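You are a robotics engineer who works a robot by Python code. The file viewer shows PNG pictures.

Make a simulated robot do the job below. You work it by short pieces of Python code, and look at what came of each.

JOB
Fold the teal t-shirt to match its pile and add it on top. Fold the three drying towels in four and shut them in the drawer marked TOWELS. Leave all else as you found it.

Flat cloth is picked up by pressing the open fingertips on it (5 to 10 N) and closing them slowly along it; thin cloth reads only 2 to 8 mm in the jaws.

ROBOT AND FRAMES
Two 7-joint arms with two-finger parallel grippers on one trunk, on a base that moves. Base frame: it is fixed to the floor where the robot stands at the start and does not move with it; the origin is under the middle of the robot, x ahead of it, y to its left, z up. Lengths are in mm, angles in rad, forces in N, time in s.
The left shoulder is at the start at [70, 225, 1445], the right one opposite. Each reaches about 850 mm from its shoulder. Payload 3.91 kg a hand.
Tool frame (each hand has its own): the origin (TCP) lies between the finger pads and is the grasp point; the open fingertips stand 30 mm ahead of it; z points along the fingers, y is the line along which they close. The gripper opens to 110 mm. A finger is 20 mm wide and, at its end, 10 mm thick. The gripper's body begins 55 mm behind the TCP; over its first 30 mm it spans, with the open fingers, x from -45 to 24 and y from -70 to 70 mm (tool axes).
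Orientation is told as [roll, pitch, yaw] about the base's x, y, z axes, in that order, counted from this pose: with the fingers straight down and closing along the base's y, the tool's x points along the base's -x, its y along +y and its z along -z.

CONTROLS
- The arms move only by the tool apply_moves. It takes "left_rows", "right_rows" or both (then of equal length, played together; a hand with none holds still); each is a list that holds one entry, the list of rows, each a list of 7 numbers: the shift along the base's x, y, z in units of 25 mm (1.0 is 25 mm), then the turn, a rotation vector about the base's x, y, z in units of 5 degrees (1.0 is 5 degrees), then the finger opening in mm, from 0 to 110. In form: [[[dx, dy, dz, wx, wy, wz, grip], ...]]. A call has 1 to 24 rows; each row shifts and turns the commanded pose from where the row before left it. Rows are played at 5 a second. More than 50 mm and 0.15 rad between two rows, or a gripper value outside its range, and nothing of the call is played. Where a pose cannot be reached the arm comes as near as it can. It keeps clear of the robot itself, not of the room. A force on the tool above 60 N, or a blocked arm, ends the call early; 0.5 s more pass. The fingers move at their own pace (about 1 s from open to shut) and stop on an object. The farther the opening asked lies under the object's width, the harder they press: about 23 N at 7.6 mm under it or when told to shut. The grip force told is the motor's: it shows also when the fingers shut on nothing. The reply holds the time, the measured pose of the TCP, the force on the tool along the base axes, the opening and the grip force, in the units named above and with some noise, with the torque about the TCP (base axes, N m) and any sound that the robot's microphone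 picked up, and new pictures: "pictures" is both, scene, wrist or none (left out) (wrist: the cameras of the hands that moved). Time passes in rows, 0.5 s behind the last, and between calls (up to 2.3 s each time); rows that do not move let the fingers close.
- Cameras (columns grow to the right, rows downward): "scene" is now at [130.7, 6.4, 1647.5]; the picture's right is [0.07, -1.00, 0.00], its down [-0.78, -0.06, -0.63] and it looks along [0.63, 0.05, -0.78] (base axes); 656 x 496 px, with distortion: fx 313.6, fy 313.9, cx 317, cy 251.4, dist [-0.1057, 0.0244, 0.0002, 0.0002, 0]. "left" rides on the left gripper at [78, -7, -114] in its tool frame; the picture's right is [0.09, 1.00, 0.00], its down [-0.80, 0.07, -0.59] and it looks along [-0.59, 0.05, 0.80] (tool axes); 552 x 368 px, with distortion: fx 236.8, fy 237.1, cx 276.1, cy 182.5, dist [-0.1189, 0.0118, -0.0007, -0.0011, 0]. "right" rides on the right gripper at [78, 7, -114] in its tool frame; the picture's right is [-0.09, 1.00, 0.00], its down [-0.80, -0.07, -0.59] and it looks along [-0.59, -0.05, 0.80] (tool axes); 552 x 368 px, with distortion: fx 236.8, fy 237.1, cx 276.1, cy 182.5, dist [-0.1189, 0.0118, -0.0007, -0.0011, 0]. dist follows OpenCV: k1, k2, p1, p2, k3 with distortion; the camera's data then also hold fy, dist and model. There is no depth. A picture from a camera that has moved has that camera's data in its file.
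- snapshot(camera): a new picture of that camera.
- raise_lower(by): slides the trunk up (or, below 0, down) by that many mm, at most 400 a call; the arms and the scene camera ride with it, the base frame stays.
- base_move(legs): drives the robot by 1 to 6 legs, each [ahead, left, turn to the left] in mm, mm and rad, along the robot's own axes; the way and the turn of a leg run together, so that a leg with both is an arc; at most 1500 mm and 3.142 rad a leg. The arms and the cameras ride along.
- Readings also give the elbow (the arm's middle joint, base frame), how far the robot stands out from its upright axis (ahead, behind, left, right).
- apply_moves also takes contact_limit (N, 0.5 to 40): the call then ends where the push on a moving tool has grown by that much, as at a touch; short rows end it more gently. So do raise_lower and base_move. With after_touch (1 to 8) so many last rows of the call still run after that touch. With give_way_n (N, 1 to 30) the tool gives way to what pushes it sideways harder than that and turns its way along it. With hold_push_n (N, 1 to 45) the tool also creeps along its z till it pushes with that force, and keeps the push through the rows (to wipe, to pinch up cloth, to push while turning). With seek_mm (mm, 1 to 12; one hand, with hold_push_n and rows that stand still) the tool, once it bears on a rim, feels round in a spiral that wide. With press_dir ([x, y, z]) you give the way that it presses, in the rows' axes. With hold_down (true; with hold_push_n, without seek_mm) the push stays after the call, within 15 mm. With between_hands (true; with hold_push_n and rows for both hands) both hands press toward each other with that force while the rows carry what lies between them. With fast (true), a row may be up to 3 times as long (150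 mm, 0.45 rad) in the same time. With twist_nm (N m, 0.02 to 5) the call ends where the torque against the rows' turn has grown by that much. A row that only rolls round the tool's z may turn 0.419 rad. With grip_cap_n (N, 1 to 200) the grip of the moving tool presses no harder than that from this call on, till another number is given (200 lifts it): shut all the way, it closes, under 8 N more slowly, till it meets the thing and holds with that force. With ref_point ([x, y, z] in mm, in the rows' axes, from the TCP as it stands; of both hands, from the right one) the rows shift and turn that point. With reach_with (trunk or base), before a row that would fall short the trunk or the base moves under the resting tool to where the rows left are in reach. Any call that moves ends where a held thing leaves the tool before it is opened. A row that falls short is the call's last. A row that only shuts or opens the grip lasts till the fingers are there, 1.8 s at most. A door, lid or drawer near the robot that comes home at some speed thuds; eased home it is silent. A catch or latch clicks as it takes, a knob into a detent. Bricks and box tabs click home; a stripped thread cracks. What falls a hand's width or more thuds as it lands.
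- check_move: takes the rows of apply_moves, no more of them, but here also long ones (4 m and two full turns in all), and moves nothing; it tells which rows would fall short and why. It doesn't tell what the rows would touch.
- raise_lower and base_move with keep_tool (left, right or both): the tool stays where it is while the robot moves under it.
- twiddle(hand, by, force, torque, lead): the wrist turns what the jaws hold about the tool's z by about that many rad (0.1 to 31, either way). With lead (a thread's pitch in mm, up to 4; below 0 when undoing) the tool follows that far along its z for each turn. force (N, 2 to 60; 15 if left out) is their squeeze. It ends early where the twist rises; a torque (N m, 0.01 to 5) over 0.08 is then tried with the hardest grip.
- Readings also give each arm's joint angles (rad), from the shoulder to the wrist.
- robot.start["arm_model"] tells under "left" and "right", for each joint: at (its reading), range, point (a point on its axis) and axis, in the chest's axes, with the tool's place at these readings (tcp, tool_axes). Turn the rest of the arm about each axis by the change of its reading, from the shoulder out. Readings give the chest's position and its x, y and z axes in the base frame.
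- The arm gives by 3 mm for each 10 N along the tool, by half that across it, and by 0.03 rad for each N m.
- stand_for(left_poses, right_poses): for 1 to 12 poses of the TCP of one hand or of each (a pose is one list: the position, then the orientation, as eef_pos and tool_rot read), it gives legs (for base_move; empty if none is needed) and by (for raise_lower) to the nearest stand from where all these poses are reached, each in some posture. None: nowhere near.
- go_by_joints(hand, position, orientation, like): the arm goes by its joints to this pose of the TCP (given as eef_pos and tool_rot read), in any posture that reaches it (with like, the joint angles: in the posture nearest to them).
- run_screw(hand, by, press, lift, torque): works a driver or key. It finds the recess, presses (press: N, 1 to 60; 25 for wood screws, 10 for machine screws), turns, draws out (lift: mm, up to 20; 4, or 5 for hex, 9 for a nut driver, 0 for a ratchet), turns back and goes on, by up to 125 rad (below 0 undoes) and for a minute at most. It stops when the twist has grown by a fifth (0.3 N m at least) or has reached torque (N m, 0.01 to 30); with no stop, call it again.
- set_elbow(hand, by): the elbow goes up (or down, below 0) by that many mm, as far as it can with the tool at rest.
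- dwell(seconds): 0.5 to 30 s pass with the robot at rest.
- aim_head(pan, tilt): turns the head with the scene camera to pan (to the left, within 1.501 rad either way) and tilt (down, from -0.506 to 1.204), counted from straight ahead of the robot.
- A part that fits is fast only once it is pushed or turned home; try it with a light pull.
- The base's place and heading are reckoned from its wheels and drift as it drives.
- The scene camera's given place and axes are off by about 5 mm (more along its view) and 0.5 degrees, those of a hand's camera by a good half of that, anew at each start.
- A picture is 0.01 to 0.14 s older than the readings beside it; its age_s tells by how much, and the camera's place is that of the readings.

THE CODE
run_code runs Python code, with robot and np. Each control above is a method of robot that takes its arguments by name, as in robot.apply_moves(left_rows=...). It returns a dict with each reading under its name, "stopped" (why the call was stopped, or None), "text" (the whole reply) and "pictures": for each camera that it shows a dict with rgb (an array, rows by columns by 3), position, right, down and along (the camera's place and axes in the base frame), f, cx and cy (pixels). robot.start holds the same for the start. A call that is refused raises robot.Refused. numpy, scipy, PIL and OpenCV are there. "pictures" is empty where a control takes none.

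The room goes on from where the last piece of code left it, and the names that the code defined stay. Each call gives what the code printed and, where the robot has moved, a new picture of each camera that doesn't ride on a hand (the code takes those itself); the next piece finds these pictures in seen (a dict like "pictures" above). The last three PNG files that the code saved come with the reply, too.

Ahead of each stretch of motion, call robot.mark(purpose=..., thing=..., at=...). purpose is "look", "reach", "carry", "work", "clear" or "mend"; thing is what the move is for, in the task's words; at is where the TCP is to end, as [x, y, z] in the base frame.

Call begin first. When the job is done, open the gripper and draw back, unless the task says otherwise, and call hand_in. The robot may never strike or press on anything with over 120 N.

Request:
begin()

```text
The code runs in /workdir/runs/start0.
clock: 0.0
left_eef_pos: [257.7, 167.9, 1020.2]
left_tool_rot: [0.0, 0.002, 0.0]
left_wrist_force: [0.0, 0.0, 0.0]
left_wrist_torque: [0.0, 0.0, 0.0]
left_opening: 109.8
left_grip_force: 0.1
left_joint angles: [-0.627, 0.178, -0.239, 2.323, -0.01, -1.674, 0.309]
left_elbow: [-88.0, 273.0, 1194.0]
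right_eef_pos: [369.2, -67.1, 1024.2]
right_tool_rot: [0.0, 0.002, -0.002]
right_wrist_force: [0.0, 0.0, 0.0]
right_wrist_torque: [0.0, 0.0, 0.0]
right_opening: 109.8
right_grip_force: 0.1
right_joint angles: [-0.11, 0.054, -0.48, 1.944, -0.01, -1.822, 0.494]
right_elbow: [55.0, -232.0, 1145.0]
trunk travel left (down, up): [-940.0, 0.0]
robot x, y, heading: [-7.4, 3.4, 0.003]
stands out: [420.0, 260.0, 340.0, 300.0]
chest position: [2.3, 0.6, 1444.8]
chest axes: [[1.0, 0.0, -0.0016], [0.0, 1.0, -0.0004], [0.0016, 0.0004, 1.0]]
head pan, tilt: [0.073, 0.892]
at 0 s; pictures: scene
```

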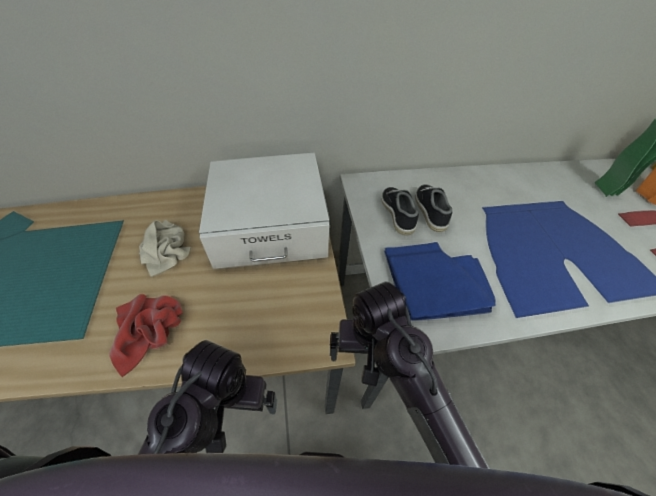

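```python
from PIL import Image
import os, json
print({k:(v if k not in('pictures','text','arm_model') else None) for k,v in robot.start.items()})
print(robot.start['arm_model'])
p=robot.start['pictures']['scene']
print({k:v for k,v in p.items() if k!='rgb'})
Image.fromarray(p['rgb']).resize((1312,992),Image.LANCZOS).save('s0.png')
robot.mark(purpose="look", thing="teal t-shirt, pile and drying towels", at=[258,168,1020])
pics={}
r=robot.aim_head(pan=0.85,tilt=0.75); pics['l1']=r['pictures']['scene']
Image.fromarray(pics['l1']['rgb']).resize((1312,992),Image.LANCZOS).save('l1.png')
print(r['text'])
```

```text
{'stopped': None, 'text': None, 'clock': 0.0, 'left_eef_pos': [257.7, 167.9, 1020.2], 'left_tool_rot': [0.0, 0.002, 0.0], 'left_wrist_force': [0.0, 0.0, 0.0], 'left_wrist_torque': [0.0, 0.0, 0.0], 'left_opening': 109.8, 'left_grip_force': 0.1, 'left_joint angles': [-0.627, 0.178, -0.239, 2.323, -0.01, -1.674, 0.309], 'left_elbow': [-88.0, 273.0, 1194.0], 'right_eef_pos': [369.2, -67.1, 1024.2], 'right_tool_rot': [0.0, 0.002, -0.002], 'right_wrist_force': [0.0, 0.0, 0.0], 'right_wrist_torque': [0.0, 0.0, 0.0], 'right_opening': 109.8, 'right_grip_force': 0.1, 'right_joint angles': [-0.11, 0.054, -0.48, 1.944, -0.01, -1.822, 0.494], 'right_elbow': [55.0, -232.0, 1145.0], 'trunk travel left (down, up)': [-940.0, 0.0], 'robot x, y, heading': [-7.4, 3.4, 0.003], 'stands out': [420.0, 260.0, 340.0, 300.0], 'chest position': [2.3, 0.6, 1444.8], 'chest axes': [[1.0, 0.0, -0.0016], [0.0, 1.0, -0.0004], [0.0016, 0.0004, 1.0]], 'head pan, tilt': [0.073, 0.892], 'pictures': None, 'arm_model': None}
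{'left': {'at': [-0.6271, 0.17767, -0.23911, 2.32216, -0.01082, -1.67395, 0.30823], 'range': [[-1.15192, 2.96706], [-0.40143, 2.56563], [-2.56563, 2.56563], [0.03491, 2.51327], [-1.46608, 1.46608], [-2.00713, 2.00713], [-3.00197, 3.00197]], 'point': [[67.7, 154.4, 0.4], [67.7, 224.4, 0.4], [15.9, 240.4, -71.4], [-89.9, 272.9, -251.0], [183.1, 189.4, -241.3], [254.2, 166.8, -233.5], [254.3, 166.9, -288.5]], 'axis': [[0.0, -1.0, -0.0004], [0.8106, 0.0002, -0.5856], [0.5764, -0.177, 0.7978], [-0.2925, -0.9563, -0.0009], [-0.0997, 0.0295, 0.9946], [-0.3027, -0.9531, -0.002], [-0.0016, -0.0016, 1.0]], 'slides': [False, False, False, False, False, False, False], 'tcp': [254.5, 167.1, -423.5], 'tool_axes': [[-1.0, -0.0006, -0.0016], [-0.0006, 1.0, 0.0016], [0.0016, 0.0016, -1.0]]}, 'right': {'at': [-0.10996, 0.05428, -0.47962, 1.94447, -0.011, -1.82265, 0.49463], 'range': [[-1.15192, 2.96706], [-0.40143, 2.56563], [-2.56563, 2.56563], [0.03491, 2.51327], [-1.46608, 1.46608], [-2.00713, 2.00713], [-3.00197, 3.00197]], 'point': [[67.7, -155.6, 0.2], [67.7, -225.6, 0.2], [58.0, -230.4, -89.1], [52.9, -232.5, -300.0], [301.9, -102.3, -248.1], [365.8, -67.9, -229.4], [365.9, -67.9, -284.4]], 'axis': [[0.0, -1.0, -0.0004], [-0.9941, 0.0, 0.1082], [-0.108, -0.0538, -0.9927], [0.4639, -0.8859, -0.0024], [0.2204, 0.1181, -0.9682], [0.4733, -0.8809, 0.0003], [0.001, 0.0002, -1.0]], 'slides': [False, False, False, False, False, False, False], 'tcp': [366.0, -67.9, -419.4], 'tool_axes': [[-1.0, 0.0015, -0.001], [0.0015, 1.0, 0.0002], [0.001, 0.0002, -1.0]]}}
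{'position': array([ 130.7,    6.4, 1647.5]), 'right': array([ 7.330e-02, -9.973e-01,  3.000e-04]), 'down': array([-0.7768, -0.0572, -0.6271]), 'along': array([ 0.6255,  0.0457, -0.7789]), 'f': 313.6, 'cx': 317.0, 'cy': 251.4, 'fy': 313.9, 'dist': array([-0.1057,  0.0244,  0.0002,  0.0002,  0.    ]), 'model': 'radial', 'age_s': 0.05}
clock: 1.5
left_eef_pos: [258.0, 168.2, 1020.2]
left_tool_rot: [0.0, 0.002, 0.0]
left_wrist_force: [-0.1, 0.1, 0.0]
left_wrist_torque: [0.03, 0.0, 0.02]
left_opening: 109.8
left_grip_force: 0.0
left_joint angles: [-0.627, 0.175, -0.237, 2.321, -0.01, -1.676, 0.305]
left_elbow: [-88.0, 273.0, 1194.0]
right_eef_pos: [369.4, -66.8, 1024.1]
right_tool_rot: [-0.002, 0.003, -0.002]
right_wrist_force: [0.1, 0.6, -0.2]
right_wrist_torque: [-0.04, 0.02, 0.02]
right_opening: 109.8
right_grip_force: 0.1
right_joint angles: [-0.108, 0.054, -0.48, 1.943, -0.01, -1.824, 0.494]
right_elbow: [55.0, -232.0, 1145.0]
trunk travel left (down, up): [-940.0, 0.0]
robot x, y, heading: [-7.4, 3.4, 0.003]
stands out: [420.0, 260.0, 330.0, 300.0]
chest position: [2.3, 0.6, 1444.8]
chest axes: [[1.0, 0.0, -0.0016], [0.0, 1.0, -0.0004], [0.0016, 0.0004, 1.0]]
head pan, tilt: [0.848, 0.75]
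at 2 s; pictures: scene, s0.png, l1.png
```

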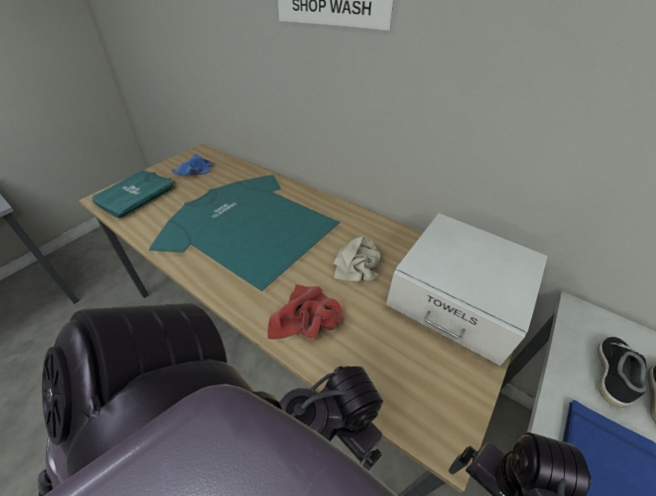

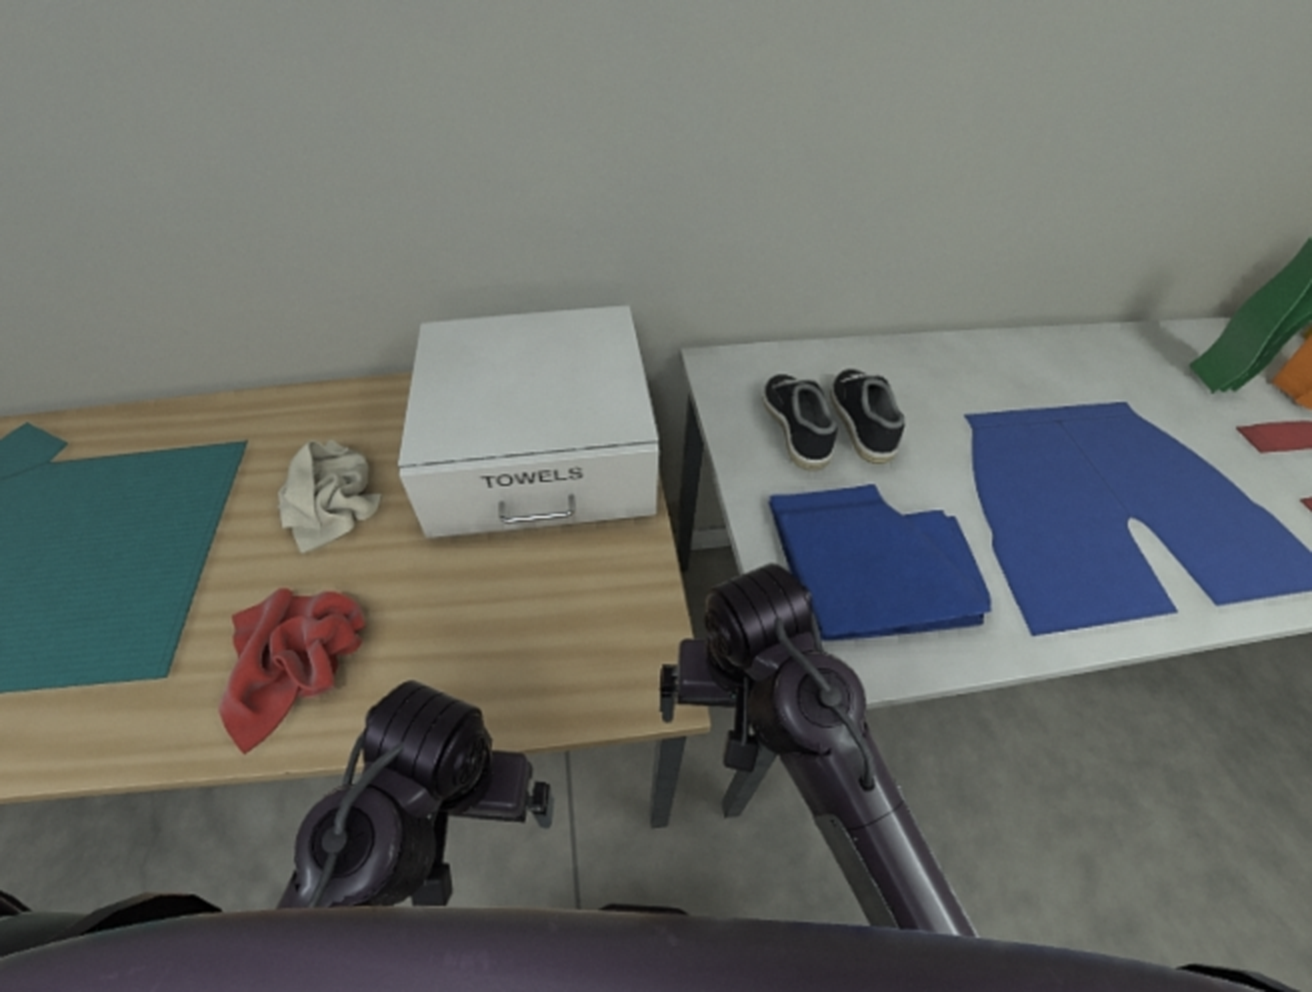

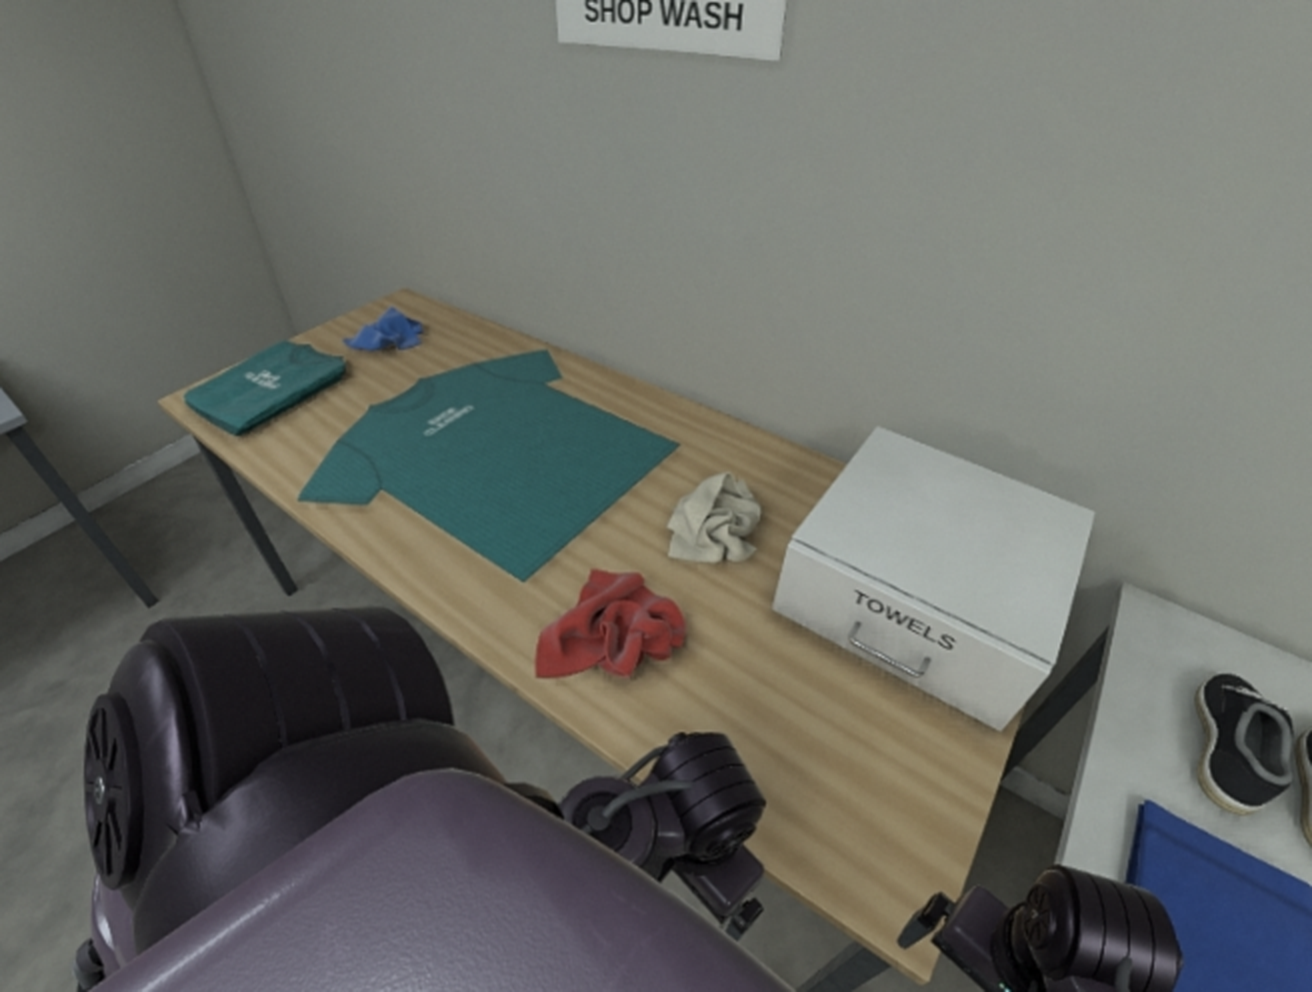

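```python
def save(p,name,s=2,crop=None):
    im=Image.fromarray(p['rgb'] if isinstance(p,dict) else p)
    if crop: im=im.crop(crop)
    im.resize((int(im.width*s),int(im.height*s)),Image.LANCZOS).save(name)
pics['s0']=robot.start['pictures']['scene']
r=robot.aim_head(pan=1.45,tilt=0.35); pics['l2']=r['pictures']['scene']; save(pics['l2'],'l2.png')
r=robot.aim_head(pan=-1.1,tilt=0.5); pics['r1']=r['pictures']['scene']; save(pics['r1'],'r1.png')
```

```text
at 6 s; pictures: scene, l2.png, r1.png
```

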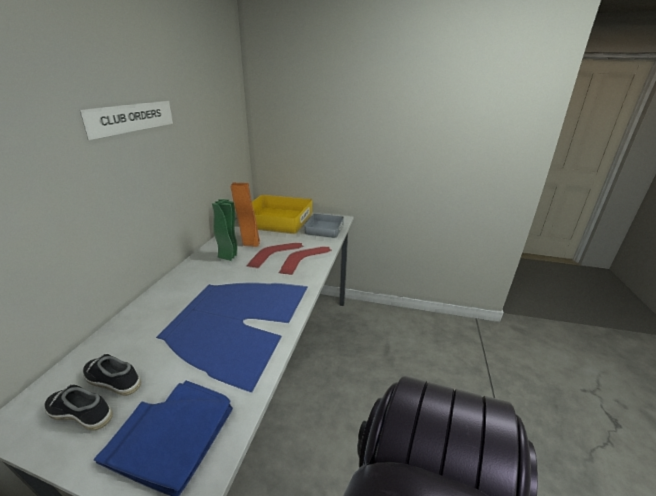

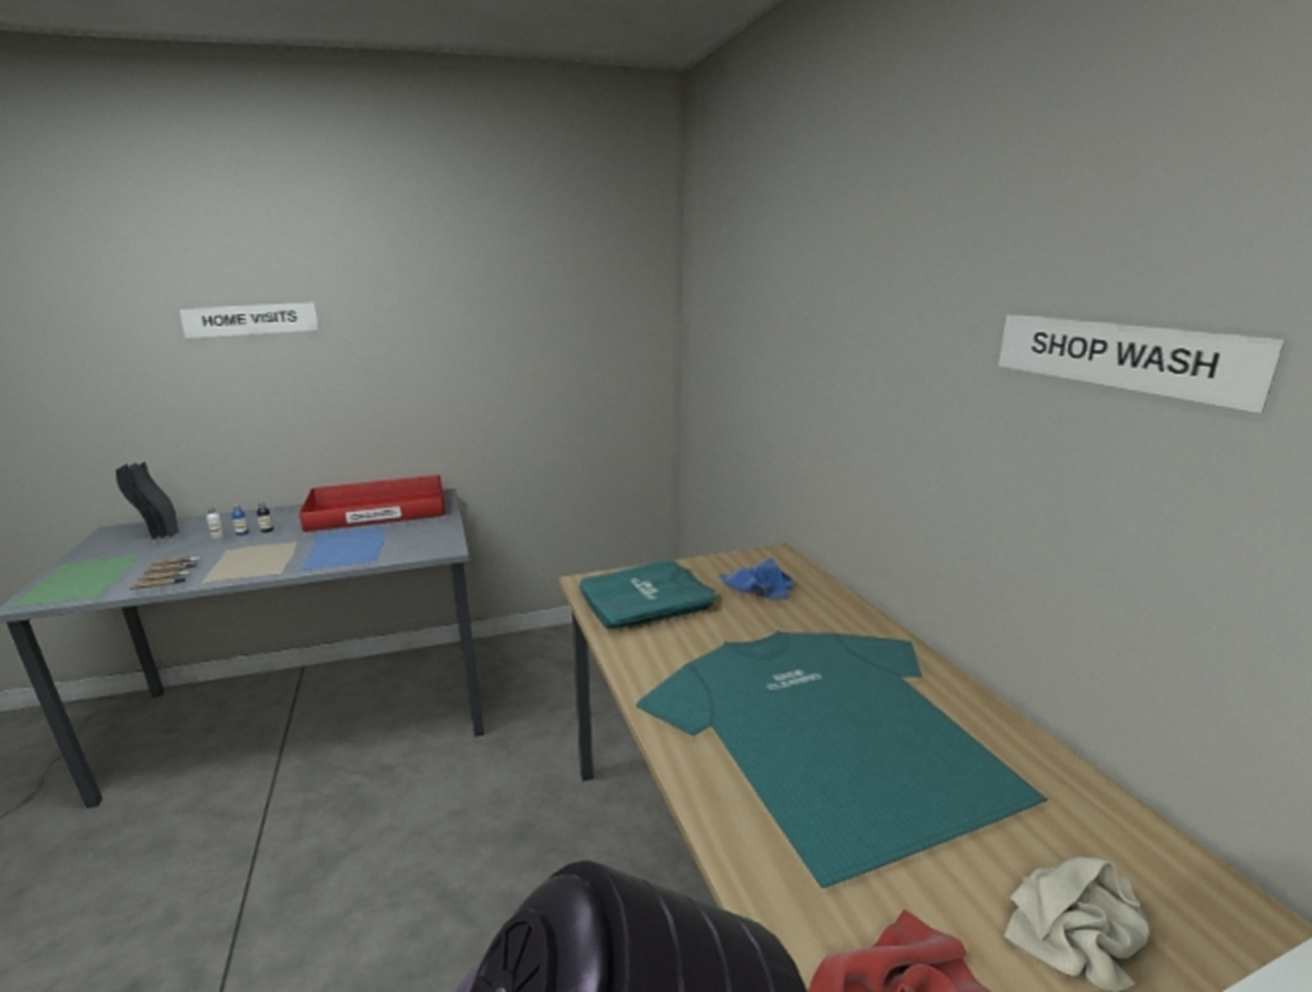

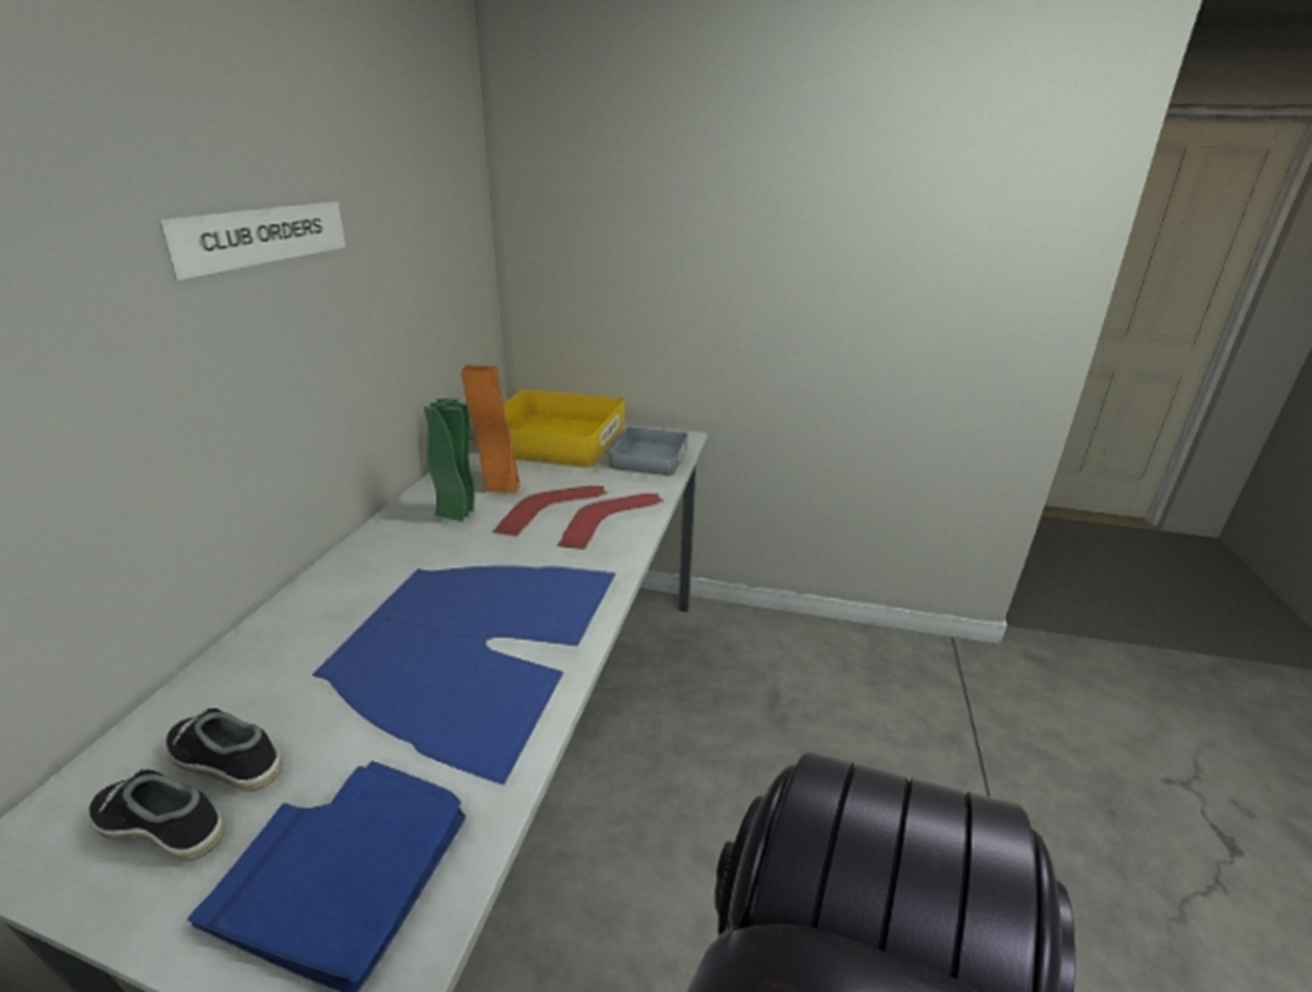

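```python
import cv2
from scipy.spatial.transform import Rotation as Rot
from scipy.optimize import least_squares
np.set_printoptions(precision=1,suppress=True,linewidth=160)
def KD(p): return np.array([[p['f'],0,p['cx']],[0,p.get('fy',p['f']),p['cy']],[0,0,1.]]), np.array(p['dist'],float)
def Rm(p): return np.array([p['right'],p['down'],p['along']],float)
def ray(p,uv):
    K,D=KD(p); uv=np.array(uv,float).reshape(-1,1,2)
    n=cv2.undistortPointsIter(uv,K,D,None,None,(cv2.TERM_CRITERIA_COUNT|cv2.TERM_CRITERIA_EPS,100,1e-9)).reshape(-1,2)
    d=np.c_[n,np.ones(len(n))]@Rm(p); return d/np.linalg.norm(d,axis=1,keepdims=True)
def onz(p,uv,z):
    d=ray(p,uv); o=np.array(p['position'],float); P=o+d*((z-o[2])/d[:,2])[:,None]
    return P[0] if np.ndim(uv)==1 else P
def proj(p,P):
    P=np.array(P,float); sh=P.shape[:-1]
    c=(P.reshape(-1,3)-np.array(p['position']))@Rm(p).T
    K,D=KD(p); x=c[:,0]/c[:,2]; y=c[:,1]/c[:,2]; r2=x*x+y*y
    f=1+D[0]*r2+D[1]*r2**2+D[4]*r2**3
    xd=x*f+2*D[2]*x*y+D[3]*(r2+2*x*x); yd=y*f+D[2]*(r2+2*y*y)+2*D[3]*x*y
    uv=np.c_[K[0,0]*xd+K[0,2],K[1,1]*yd+K[1,2]]
    uv[(c[:,2]<=0)|(r2>4)]=-1000
    return uv.reshape(sh+(2,))
def tri(obs):
    A=np.zeros((3,3));b=np.zeros(3)
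    for p,uv in obs:
        d=ray(p,uv)[0];M=np.eye(3)-np.outer(d,d);A+=M;b+=M@np.array(p['position'])
    X=np.linalg.solve(A,b); return X,[np.round(proj(p,X)-np.array(uv),1) for p,uv in obs]
def ortho(p,z,x0,x1,y0,y1,s=1.0,name=None,grid=100,marks=None):
    # top view: up=+x, left=+y ; s px per mm
    xs=x1-np.arange(int((x1-x0)*s))/s; ys=y1-np.arange(int((y1-y0)*s))/s
    X,Y=np.meshgrid(xs,ys,indexing='ij'); uv=proj(p,np.dstack([X,Y,np.full_like(X,z)])).astype(np.float32)
    im=cv2.remap(p['rgb'],uv[...,0],uv[...,1],cv2.INTER_CUBIC)
    if name:
        o=im.copy()
        if grid:
            g=o.copy()
            for x in np.arange(np.ceil(x0/grid)*grid,x1,grid):
                v=int((x1-x)*s); cv2.line(g,(0,v),(o.shape[1],v),(255,255,255),1)
            for y in np.arange(np.ceil(y0/grid)*grid,y1,grid):
                u=int((y1-y)*s); cv2.line(g,(u,0),(u,o.shape[0]),(255,255,255),1)
            o=cv2.addWeighted(o,0.8,g,0.2,0)
            for x in np.arange(np.ceil(x0/grid)*grid,x1,grid):
                cv2.putText(o,str(int(x)),(2,int((x1-x)*s)-2),0,0.42,(255,255,0),1,cv2.LINE_AA)
            for y in np.arange(np.ceil(y0/grid)*grid,y1,grid):
                cv2.putText(o,str(int(y)),(int((y1-y)*s)+2,12),0,0.42,(255,255,0),1,cv2.LINE_AA)
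        for m in (marks or []):
            cv2.circle(o,(int((y1-m[1])*s),int((x1-m[0])*s)),4,(255,0,255),1,cv2.LINE_AA)
        Image.fromarray(o).save(name)
    return im
for k in pics: print(k,pics[k]['position'])
print(tri([(pics['s0'],(123,220.5)),(pics['l1'],(340,222)),(pics['l2'],(523.5,399.5))]))
print(tri([(pics['s0'],(83.5,338)),(pics['l1'],(262,290)),(pics['l2'],(411,443))]))
print(tri([(pics['s0'],(354.5,365)),(pics['l1'],(464.5,491))]))
# table leg foot / top
print(onz(pics['s0'],(329.5,413),0), onz(pics['l1'],(145,297),0),onz(pics['l2'],(293,389),0))
ortho(pics['l1'],750,200,1400,-200,2300,0.55,'o.png')
save(pics['l2'],'c.png',5,(0,220,240,320))
```

```text
l1 [ 109.1   64.9 1659. ]
s0 [ 130.7    6.4 1647.5]
l2 [  64.4   96.5 1695.9]
r1 [  95.5  -83.1 1681.8]
(array([878.8, 793.4, 843. ]), [array([-0.2, -1.5]), array([-0.1, -0.3]), array([-1. ,  1.5])])
(array([427.2, 717.5, 819.6]), [array([-0.5, -2. ]), array([-0.1,  0.1]), array([-1.1,  1.5])])
(array([397.4, -64. , 889.6]), [array([-0.8, -2. ]), array([-0.4,  2.6])])
[452.9 -31.3   0. ] [  83.7 1836.6    0. ] [ 100. 1846.    0.]
at 6 s; pictures: o.png, c.png
```

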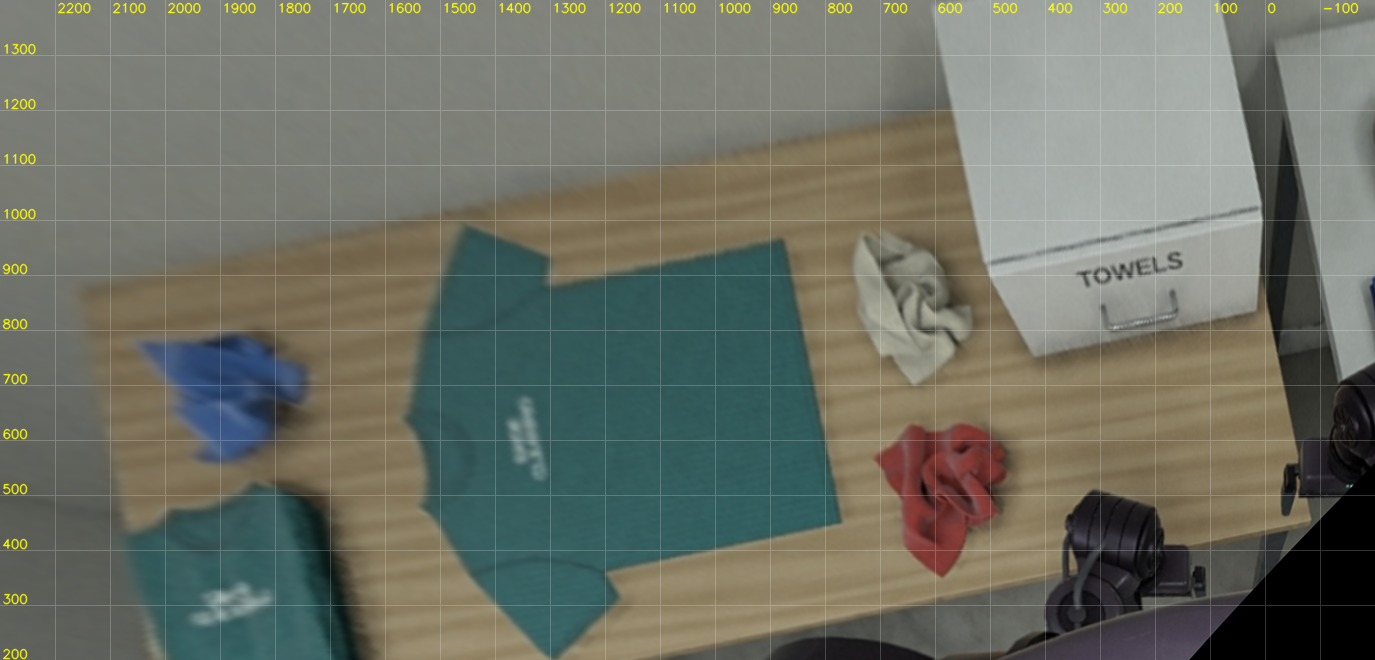

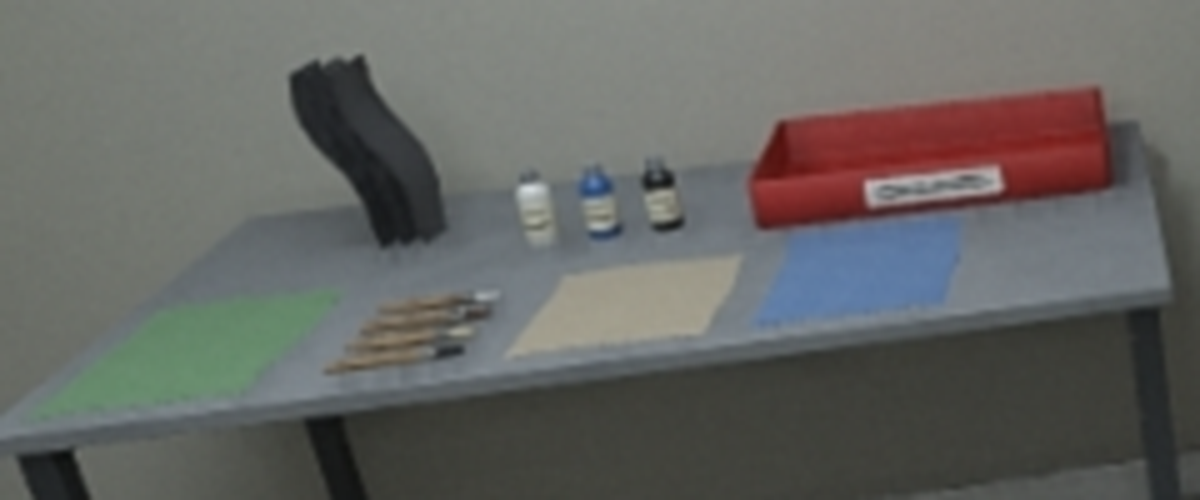

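```python
for z in (800,820,850):
    a=onz(pics['s0'],[(354.5,364),(0,398)],z); b=onz(pics['l1'],[(464.5,490),(79.5,201),(202,144.5)],z); c=onz(pics['l2'],[(280,289),(392,272)],z)
    print(z,a,b,c)
    d=b[1]-b[0]; print(np.arctan2(-d[0],d[1]),np.linalg.norm(d), np.linalg.norm(b[2]-b[1]))
    print('shirt',onz(pics['l1'],[(340,222),(262,290),(149.5,249.5),(274.5,175),(185,203),(210,189)],z))
```

```text
800 [[426.5 -74.5 800. ]
 [235.9 882.  800. ]] [[ 438.   -75.7  800. ]
 [  37.9 1865.4  800. ]
 [ 826.8 2026.5  800. ]] [[  45.3 1871.5  800. ]
 [ 833.2 2036.   800. ]]
0.20326717802794092 1981.9037459736664 805.1554634516942
shirt [[ 918.4  830.1  800. ]
 [ 435.3  732.9  800. ]
 [ 199.5 1224.2  800. ]
 [ 944.6 1367.5  800. ]
 [ 457.4 1446.2  800. ]
 [ 610.9 1478.5  800. ]]
820 [[419.6 -72.6 820. ]
 [233.4 861.4 820. ]] [[ 430.4  -72.4  820. ]
 [  39.6 1823.5  820. ]
 [ 810.1 1980.9  820. ]] [[  45.7 1831.9  820. ]
 [ 816.1 1992.7  820. ]]
0.20326717802794092 1935.759304856701 786.4091197159155
shirt [[ 899.6  812.3  820. ]
 [ 427.7  717.3  820. ]
 [ 197.4 1197.2  820. ]
 [ 925.1 1337.2  820. ]
 [ 449.3 1414.   820. ]
 [ 599.3 1445.6  820. ]]
850 [[409.1 -69.7 850. ]
 [229.7 830.4 850. ]] [[ 418.9  -67.5  850. ]
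 [  42.1 1760.6  850. ]
 [ 785.  1912.4  850. ]] [[  46.4 1772.4  850. ]
 [ 790.3 1927.8  850. ]]
0.20326717802794095 1866.5426431812527 758.2896041122473
shirt [[ 871.3  785.6  850. ]
 [ 416.4  694.   850. ]
 [ 194.2 1156.7  850. ]
 [ 895.9 1291.7  850. ]
 [ 437.1 1365.8  850. ]
 [ 581.7 1396.2  850. ]]
at 6 s; pictures: none, as the robot has not moved
```

```python
robot.mark(purpose="reach", thing="teal t-shirt", at=[150,1210,1020])
r=robot.aim_head(pan=0.0,tilt=0.9)
r=robot.base_move(legs=[[-33,999,0.2]])
print(r['text'])
pics['a']=r['pictures']['scene']; save(pics['a'],'a.png')
```

```text
clock: 12.9
left_eef_pos: [97.7, 1218.5, 1020.0]
left_tool_rot: [-0.002, 0.004, 0.175]
left_wrist_force: [0.0, -0.4, -0.3]
left_wrist_torque: [-0.01, -0.06, -0.15]
left_opening: 109.8
left_grip_force: 0.1
left_joint angles: [-0.625, 0.178, -0.241, 2.321, -0.01, -1.676, 0.309]
left_elbow: [-261.0, 1261.0, 1194.0]
right_eef_pos: [248.2, 1006.6, 1024.0]
right_tool_rot: [-0.003, 0.003, 0.173]
right_wrist_force: [-0.9, 1.4, -0.9]
right_wrist_torque: [-0.27, -0.03, 0.23]
right_opening: 109.8
right_grip_force: 0.2
right_joint angles: [-0.11, 0.054, -0.478, 1.943, -0.01, -1.824, 0.494]
right_elbow: [-33.0, 788.0, 1145.0]
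trunk travel left (down, up): [-940.0, 0.0]
robot x, y, heading: [-127.1, 1006.9, 0.173]
stands out: [420.0, 260.0, 340.0, 300.0]
chest position: [-125.2, 1010.5, 1444.8]
chest axes: [[0.9849, 0.173, -0.0018], [-0.173, 0.9849, -0.0021], [0.0014, 0.0024, 1.0]]
head pan, tilt: [0.002, 0.901]
at 13 s; pictures: scene, a.png
```

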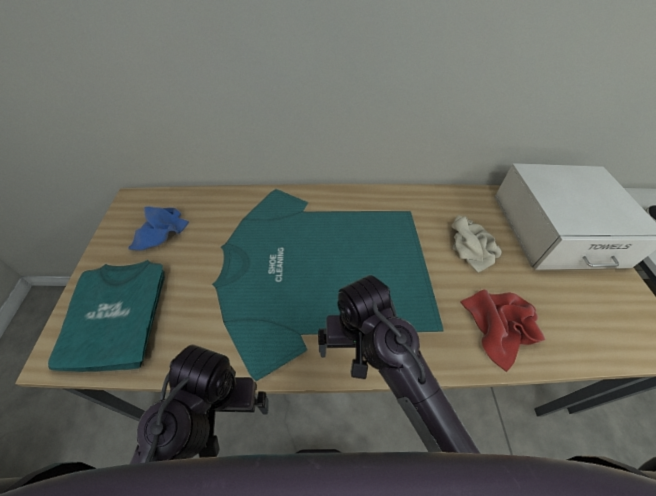

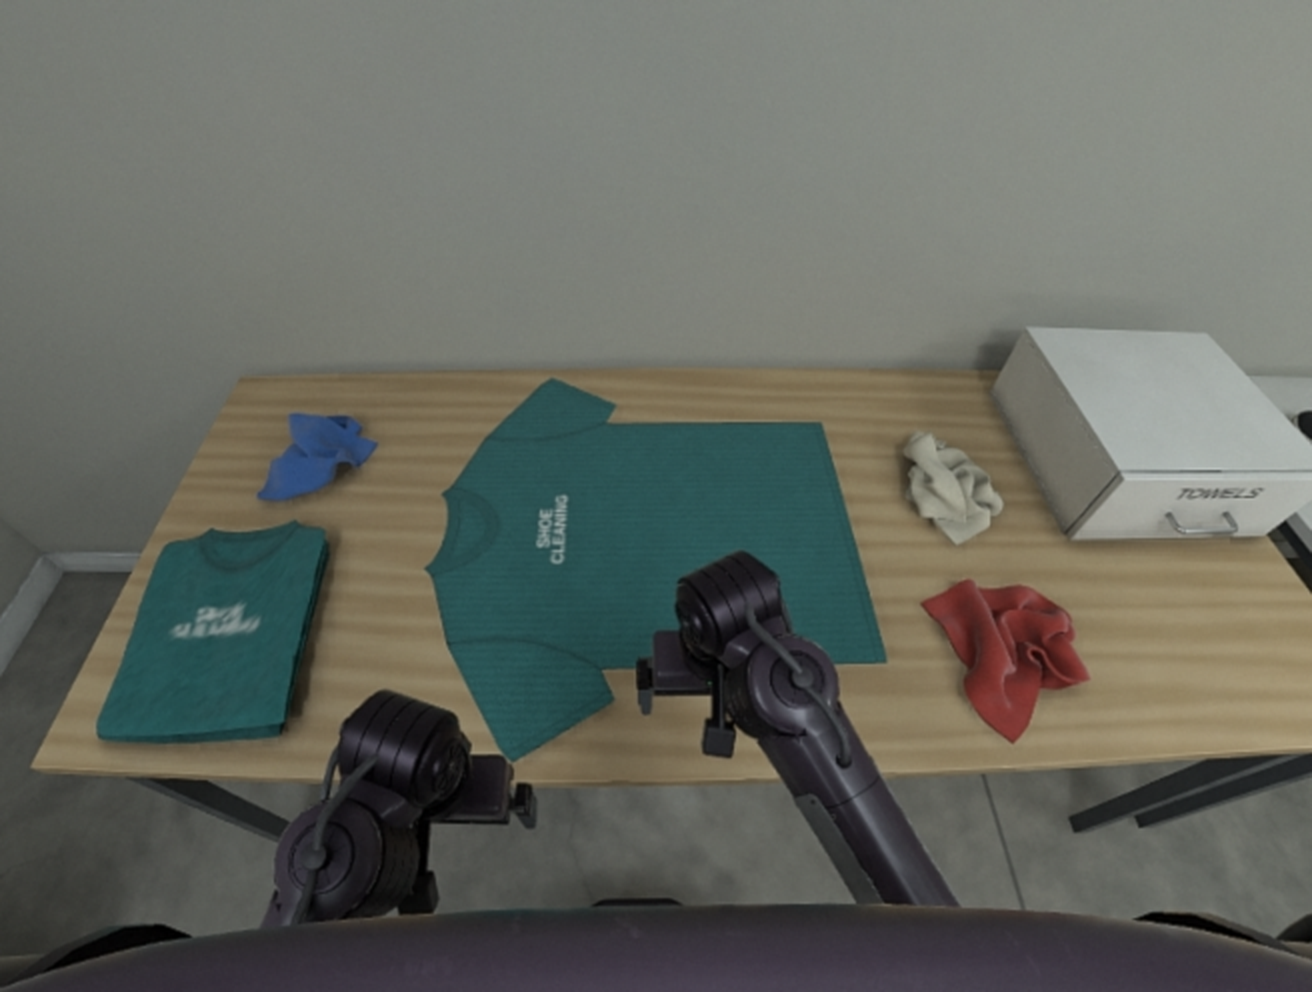

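```python
def snap(c):
    r=robot.snapshot(camera=c); return r['pictures'][c]
pics['aL']=snap('left'); pics['aR']=snap('right')
save(pics['aL'],'aL.png',2); save(pics['aR'],'aR.png',2)
save(pics['a'],'c.png',7,(30,245,185,385))
```

```text
at 13 s; pictures: aL.png, aR.png, c.png
```

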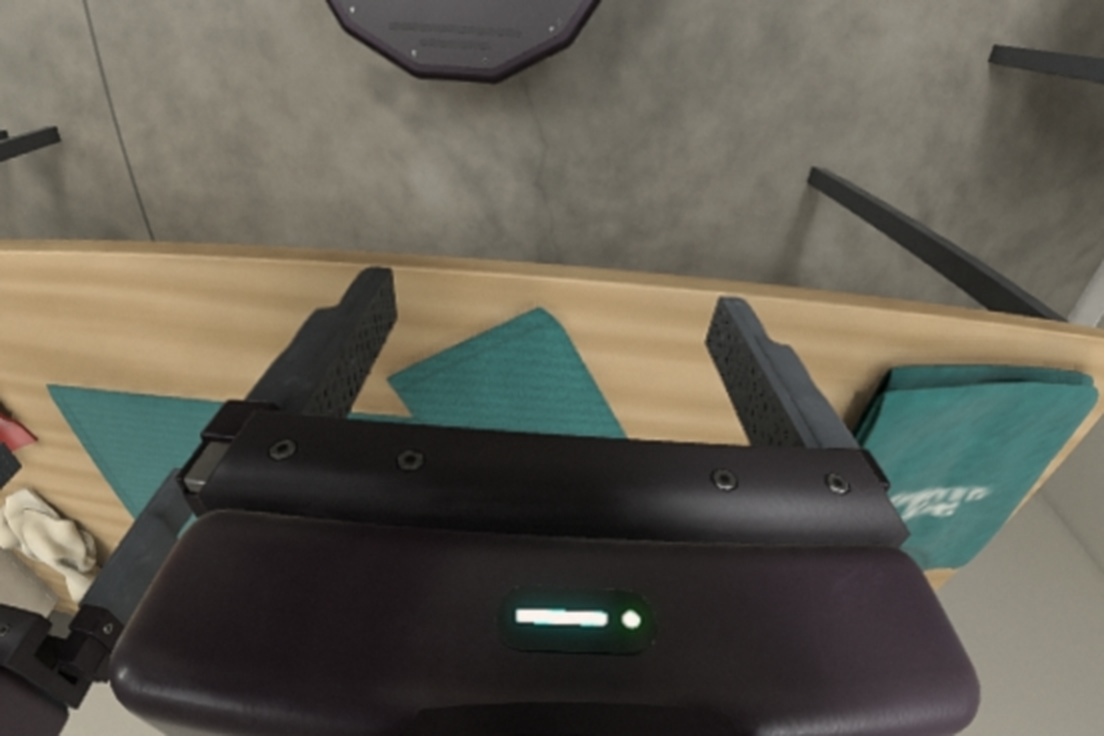

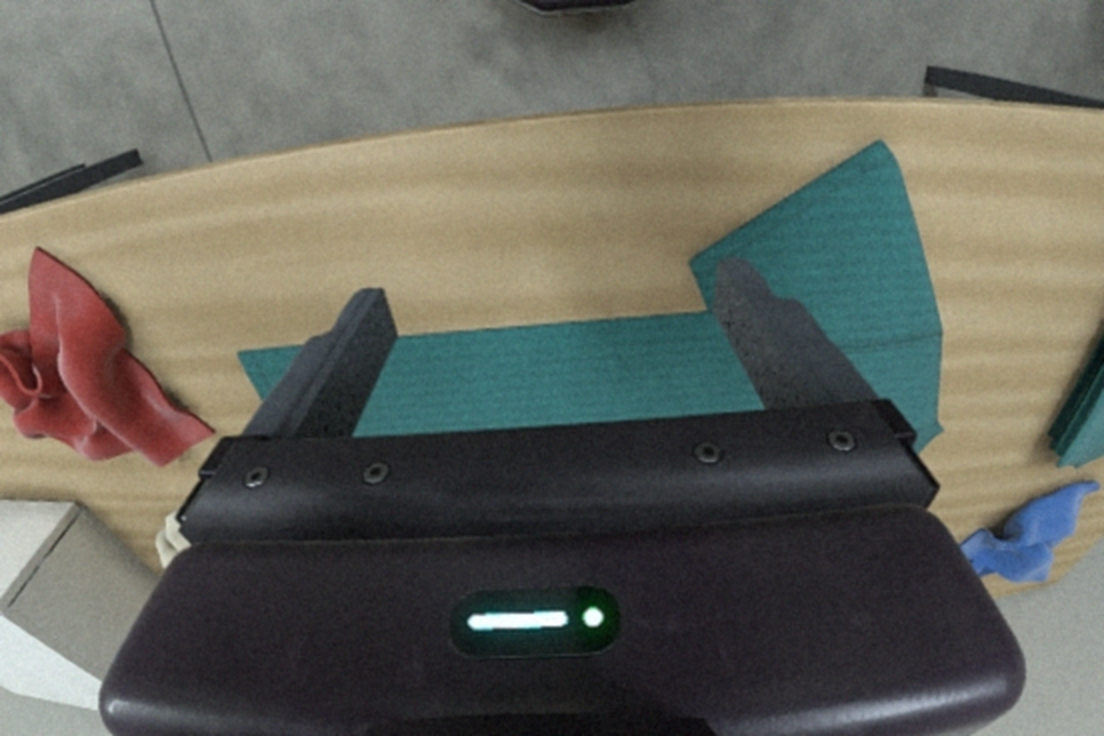

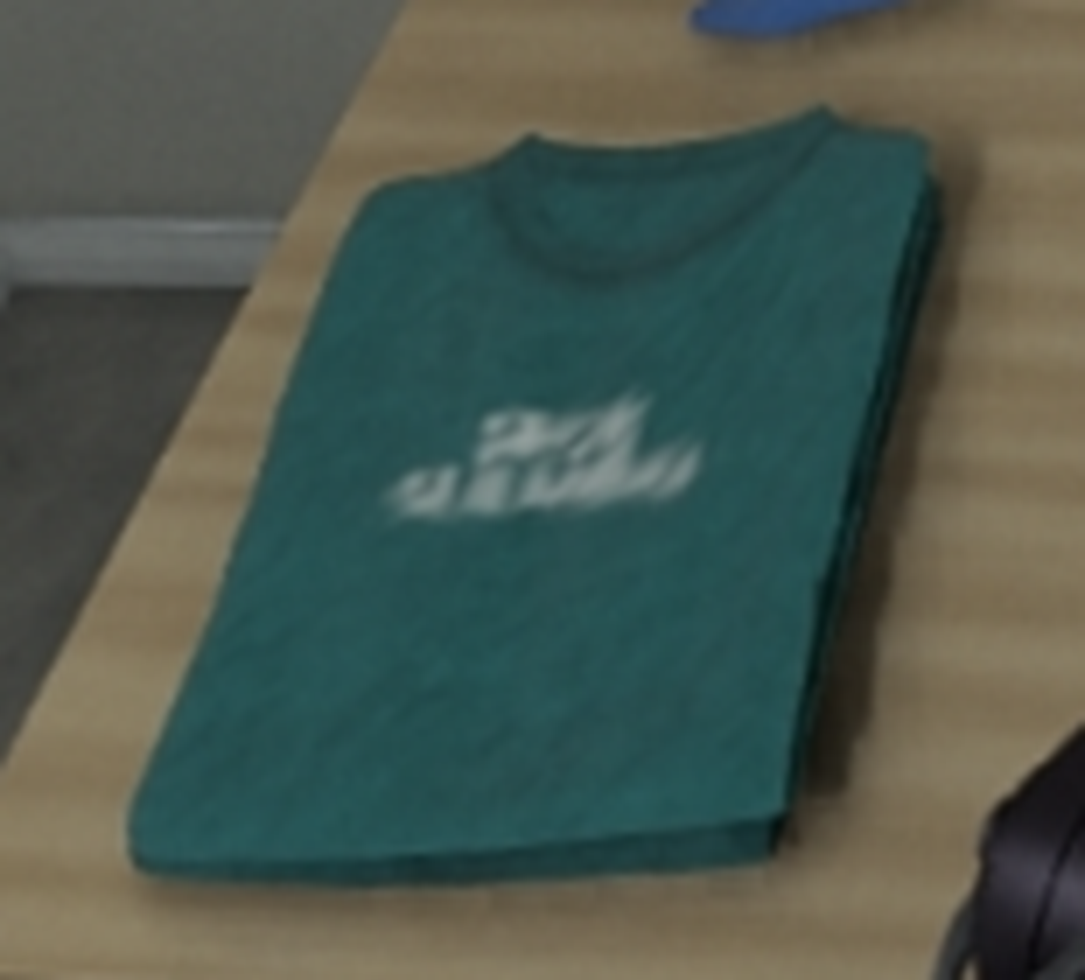

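```python
def h(u,v): return (u/2-0.25,v/2-0.25)
print(tri([(pics['a'],h(886,662)),(pics['aL'],h(47,384)),(pics['aR'],h(236,352))]))
print(tri([(pics['a'],h(512,762)),(pics['aL'],h(540,307)),(pics['aR'],h(882,139))]))
print(tri([(pics['a'],h(614,701)),(pics['aL'],h(387,379)),(pics['aR'],h(689,263))]))
print(tri([(pics['a'],h(920,604)),(pics['aL'],h(38,440)),(pics['aR'],h(215,432))]))
print('pile',tri([(pics['a'],(30+785/7,245+812/7)),(pics['aL'],h(885,388))]))
print('pile',tri([(pics['a'],(30+130/7,245+845/7)),(pics['aL'],h(1096,388))]))
print('base front',onz(pics['aL'],[h(420,78),h(495,82)],150))
```

```text
(array([435. , 728.9, 792.7]), [array([0.9, 1. ]), array([-1.1, -0.1]), array([2.8, 1.4])])
(array([ 202.9, 1233.6,  802.4]), [array([-1.1,  0.1]), array([-1.7, -1.4]), array([0.1, 1.6])])
(array([ 312.8, 1117.8,  797.6]), [array([-0.8, -0.4]), array([-1.1, -1.4]), array([-0. ,  0.9])])
(array([543.9, 668.7, 793.7]), [array([0.8, 0.6]), array([-1.2, -0.2]), array([2.7, 0.8])])
pile (array([ 181.9, 1537.3,  838.7]), [array([-0.3,  0.2]), array([-0.4,  0.2])])
pile (array([ 114.6, 1791.4,  840.2]), [array([ 0.7, -0.9]), array([ 1. , -0.9])])
base front [[ 146.2  976.9  150. ]
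 [ 120.5 1114.2  150. ]]
at 13 s; pictures: none, as the robot has not moved
```

```python
ZT=797.
e=onz(pics['a'],[h(32,767),h(600,783),h(900,773),h(1300,753)],ZT); print(e)
b=onz(pics['a'],[h(239,378),h(600,370),h(980,370)],ZT); print(b)
d=e[0]-e[3]; print(np.arctan2(-d[0],d[1])); d=b[0]-b[2]; print(np.arctan2(-d[0],d[1]))
class F: pass
T=F(); T.th=0.19
def R2(a): return np.array([[np.cos(a),-np.sin(a),0],[np.sin(a),np.cos(a),0],[0,0,1.]])
d=e[0]-e[3]; T.th=float(np.arctan2(-d[0],d[1]))
# origin: front-left corner of table is (0,2000)
T.o=np.array([e[0][0],e[0][1],0])-R2(T.th)@np.array([0,2000.,0])
def toT(P): return (np.array(P,float)-T.o)@R2(T.th)
def toB(P): return np.array(P,float)@R2(T.th).T+T.o
def pT(p):
    q=dict(p); q['position']=toT(p['position'])
    for k in('right','down','along'): q[k]=np.array(p[k])@R2(T.th)
    return q
print(toT(e),toT(b), toT([-127.1,1006.9,0]))
A=pT(pics['a'])
ortho(A,ZT,-50,850,350,2050,0.9,'o.png')
ortho(A,840,-50,550,1550,2050,1.8,'o2.png',grid=50)
```

```text
[[  53.2 1896.   797. ]
 [ 200.1 1112.1  797. ]
 [ 275.9  722.1  797. ]
 [ 381.9  130.4  797. ]]
[[ 853.  2051.1  797. ]
 [ 999.6 1281.   797. ]
 [1158.5  473.2  797. ]]
0.18405927595141786
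0.19123299035227517
[[   0.  2000.   797. ]
 [   0.9 1202.4  797. ]
 [   4.1  805.2  797. ]
 [   0.   204.1  797. ]] [[ 814.7 2006.1  797. ]
 [ 817.8 1222.2  797. ]
 [ 826.2  398.9  797. ]] [-340.  1158.9    0. ]
at 13 s; pictures: o.png, o2.png
```

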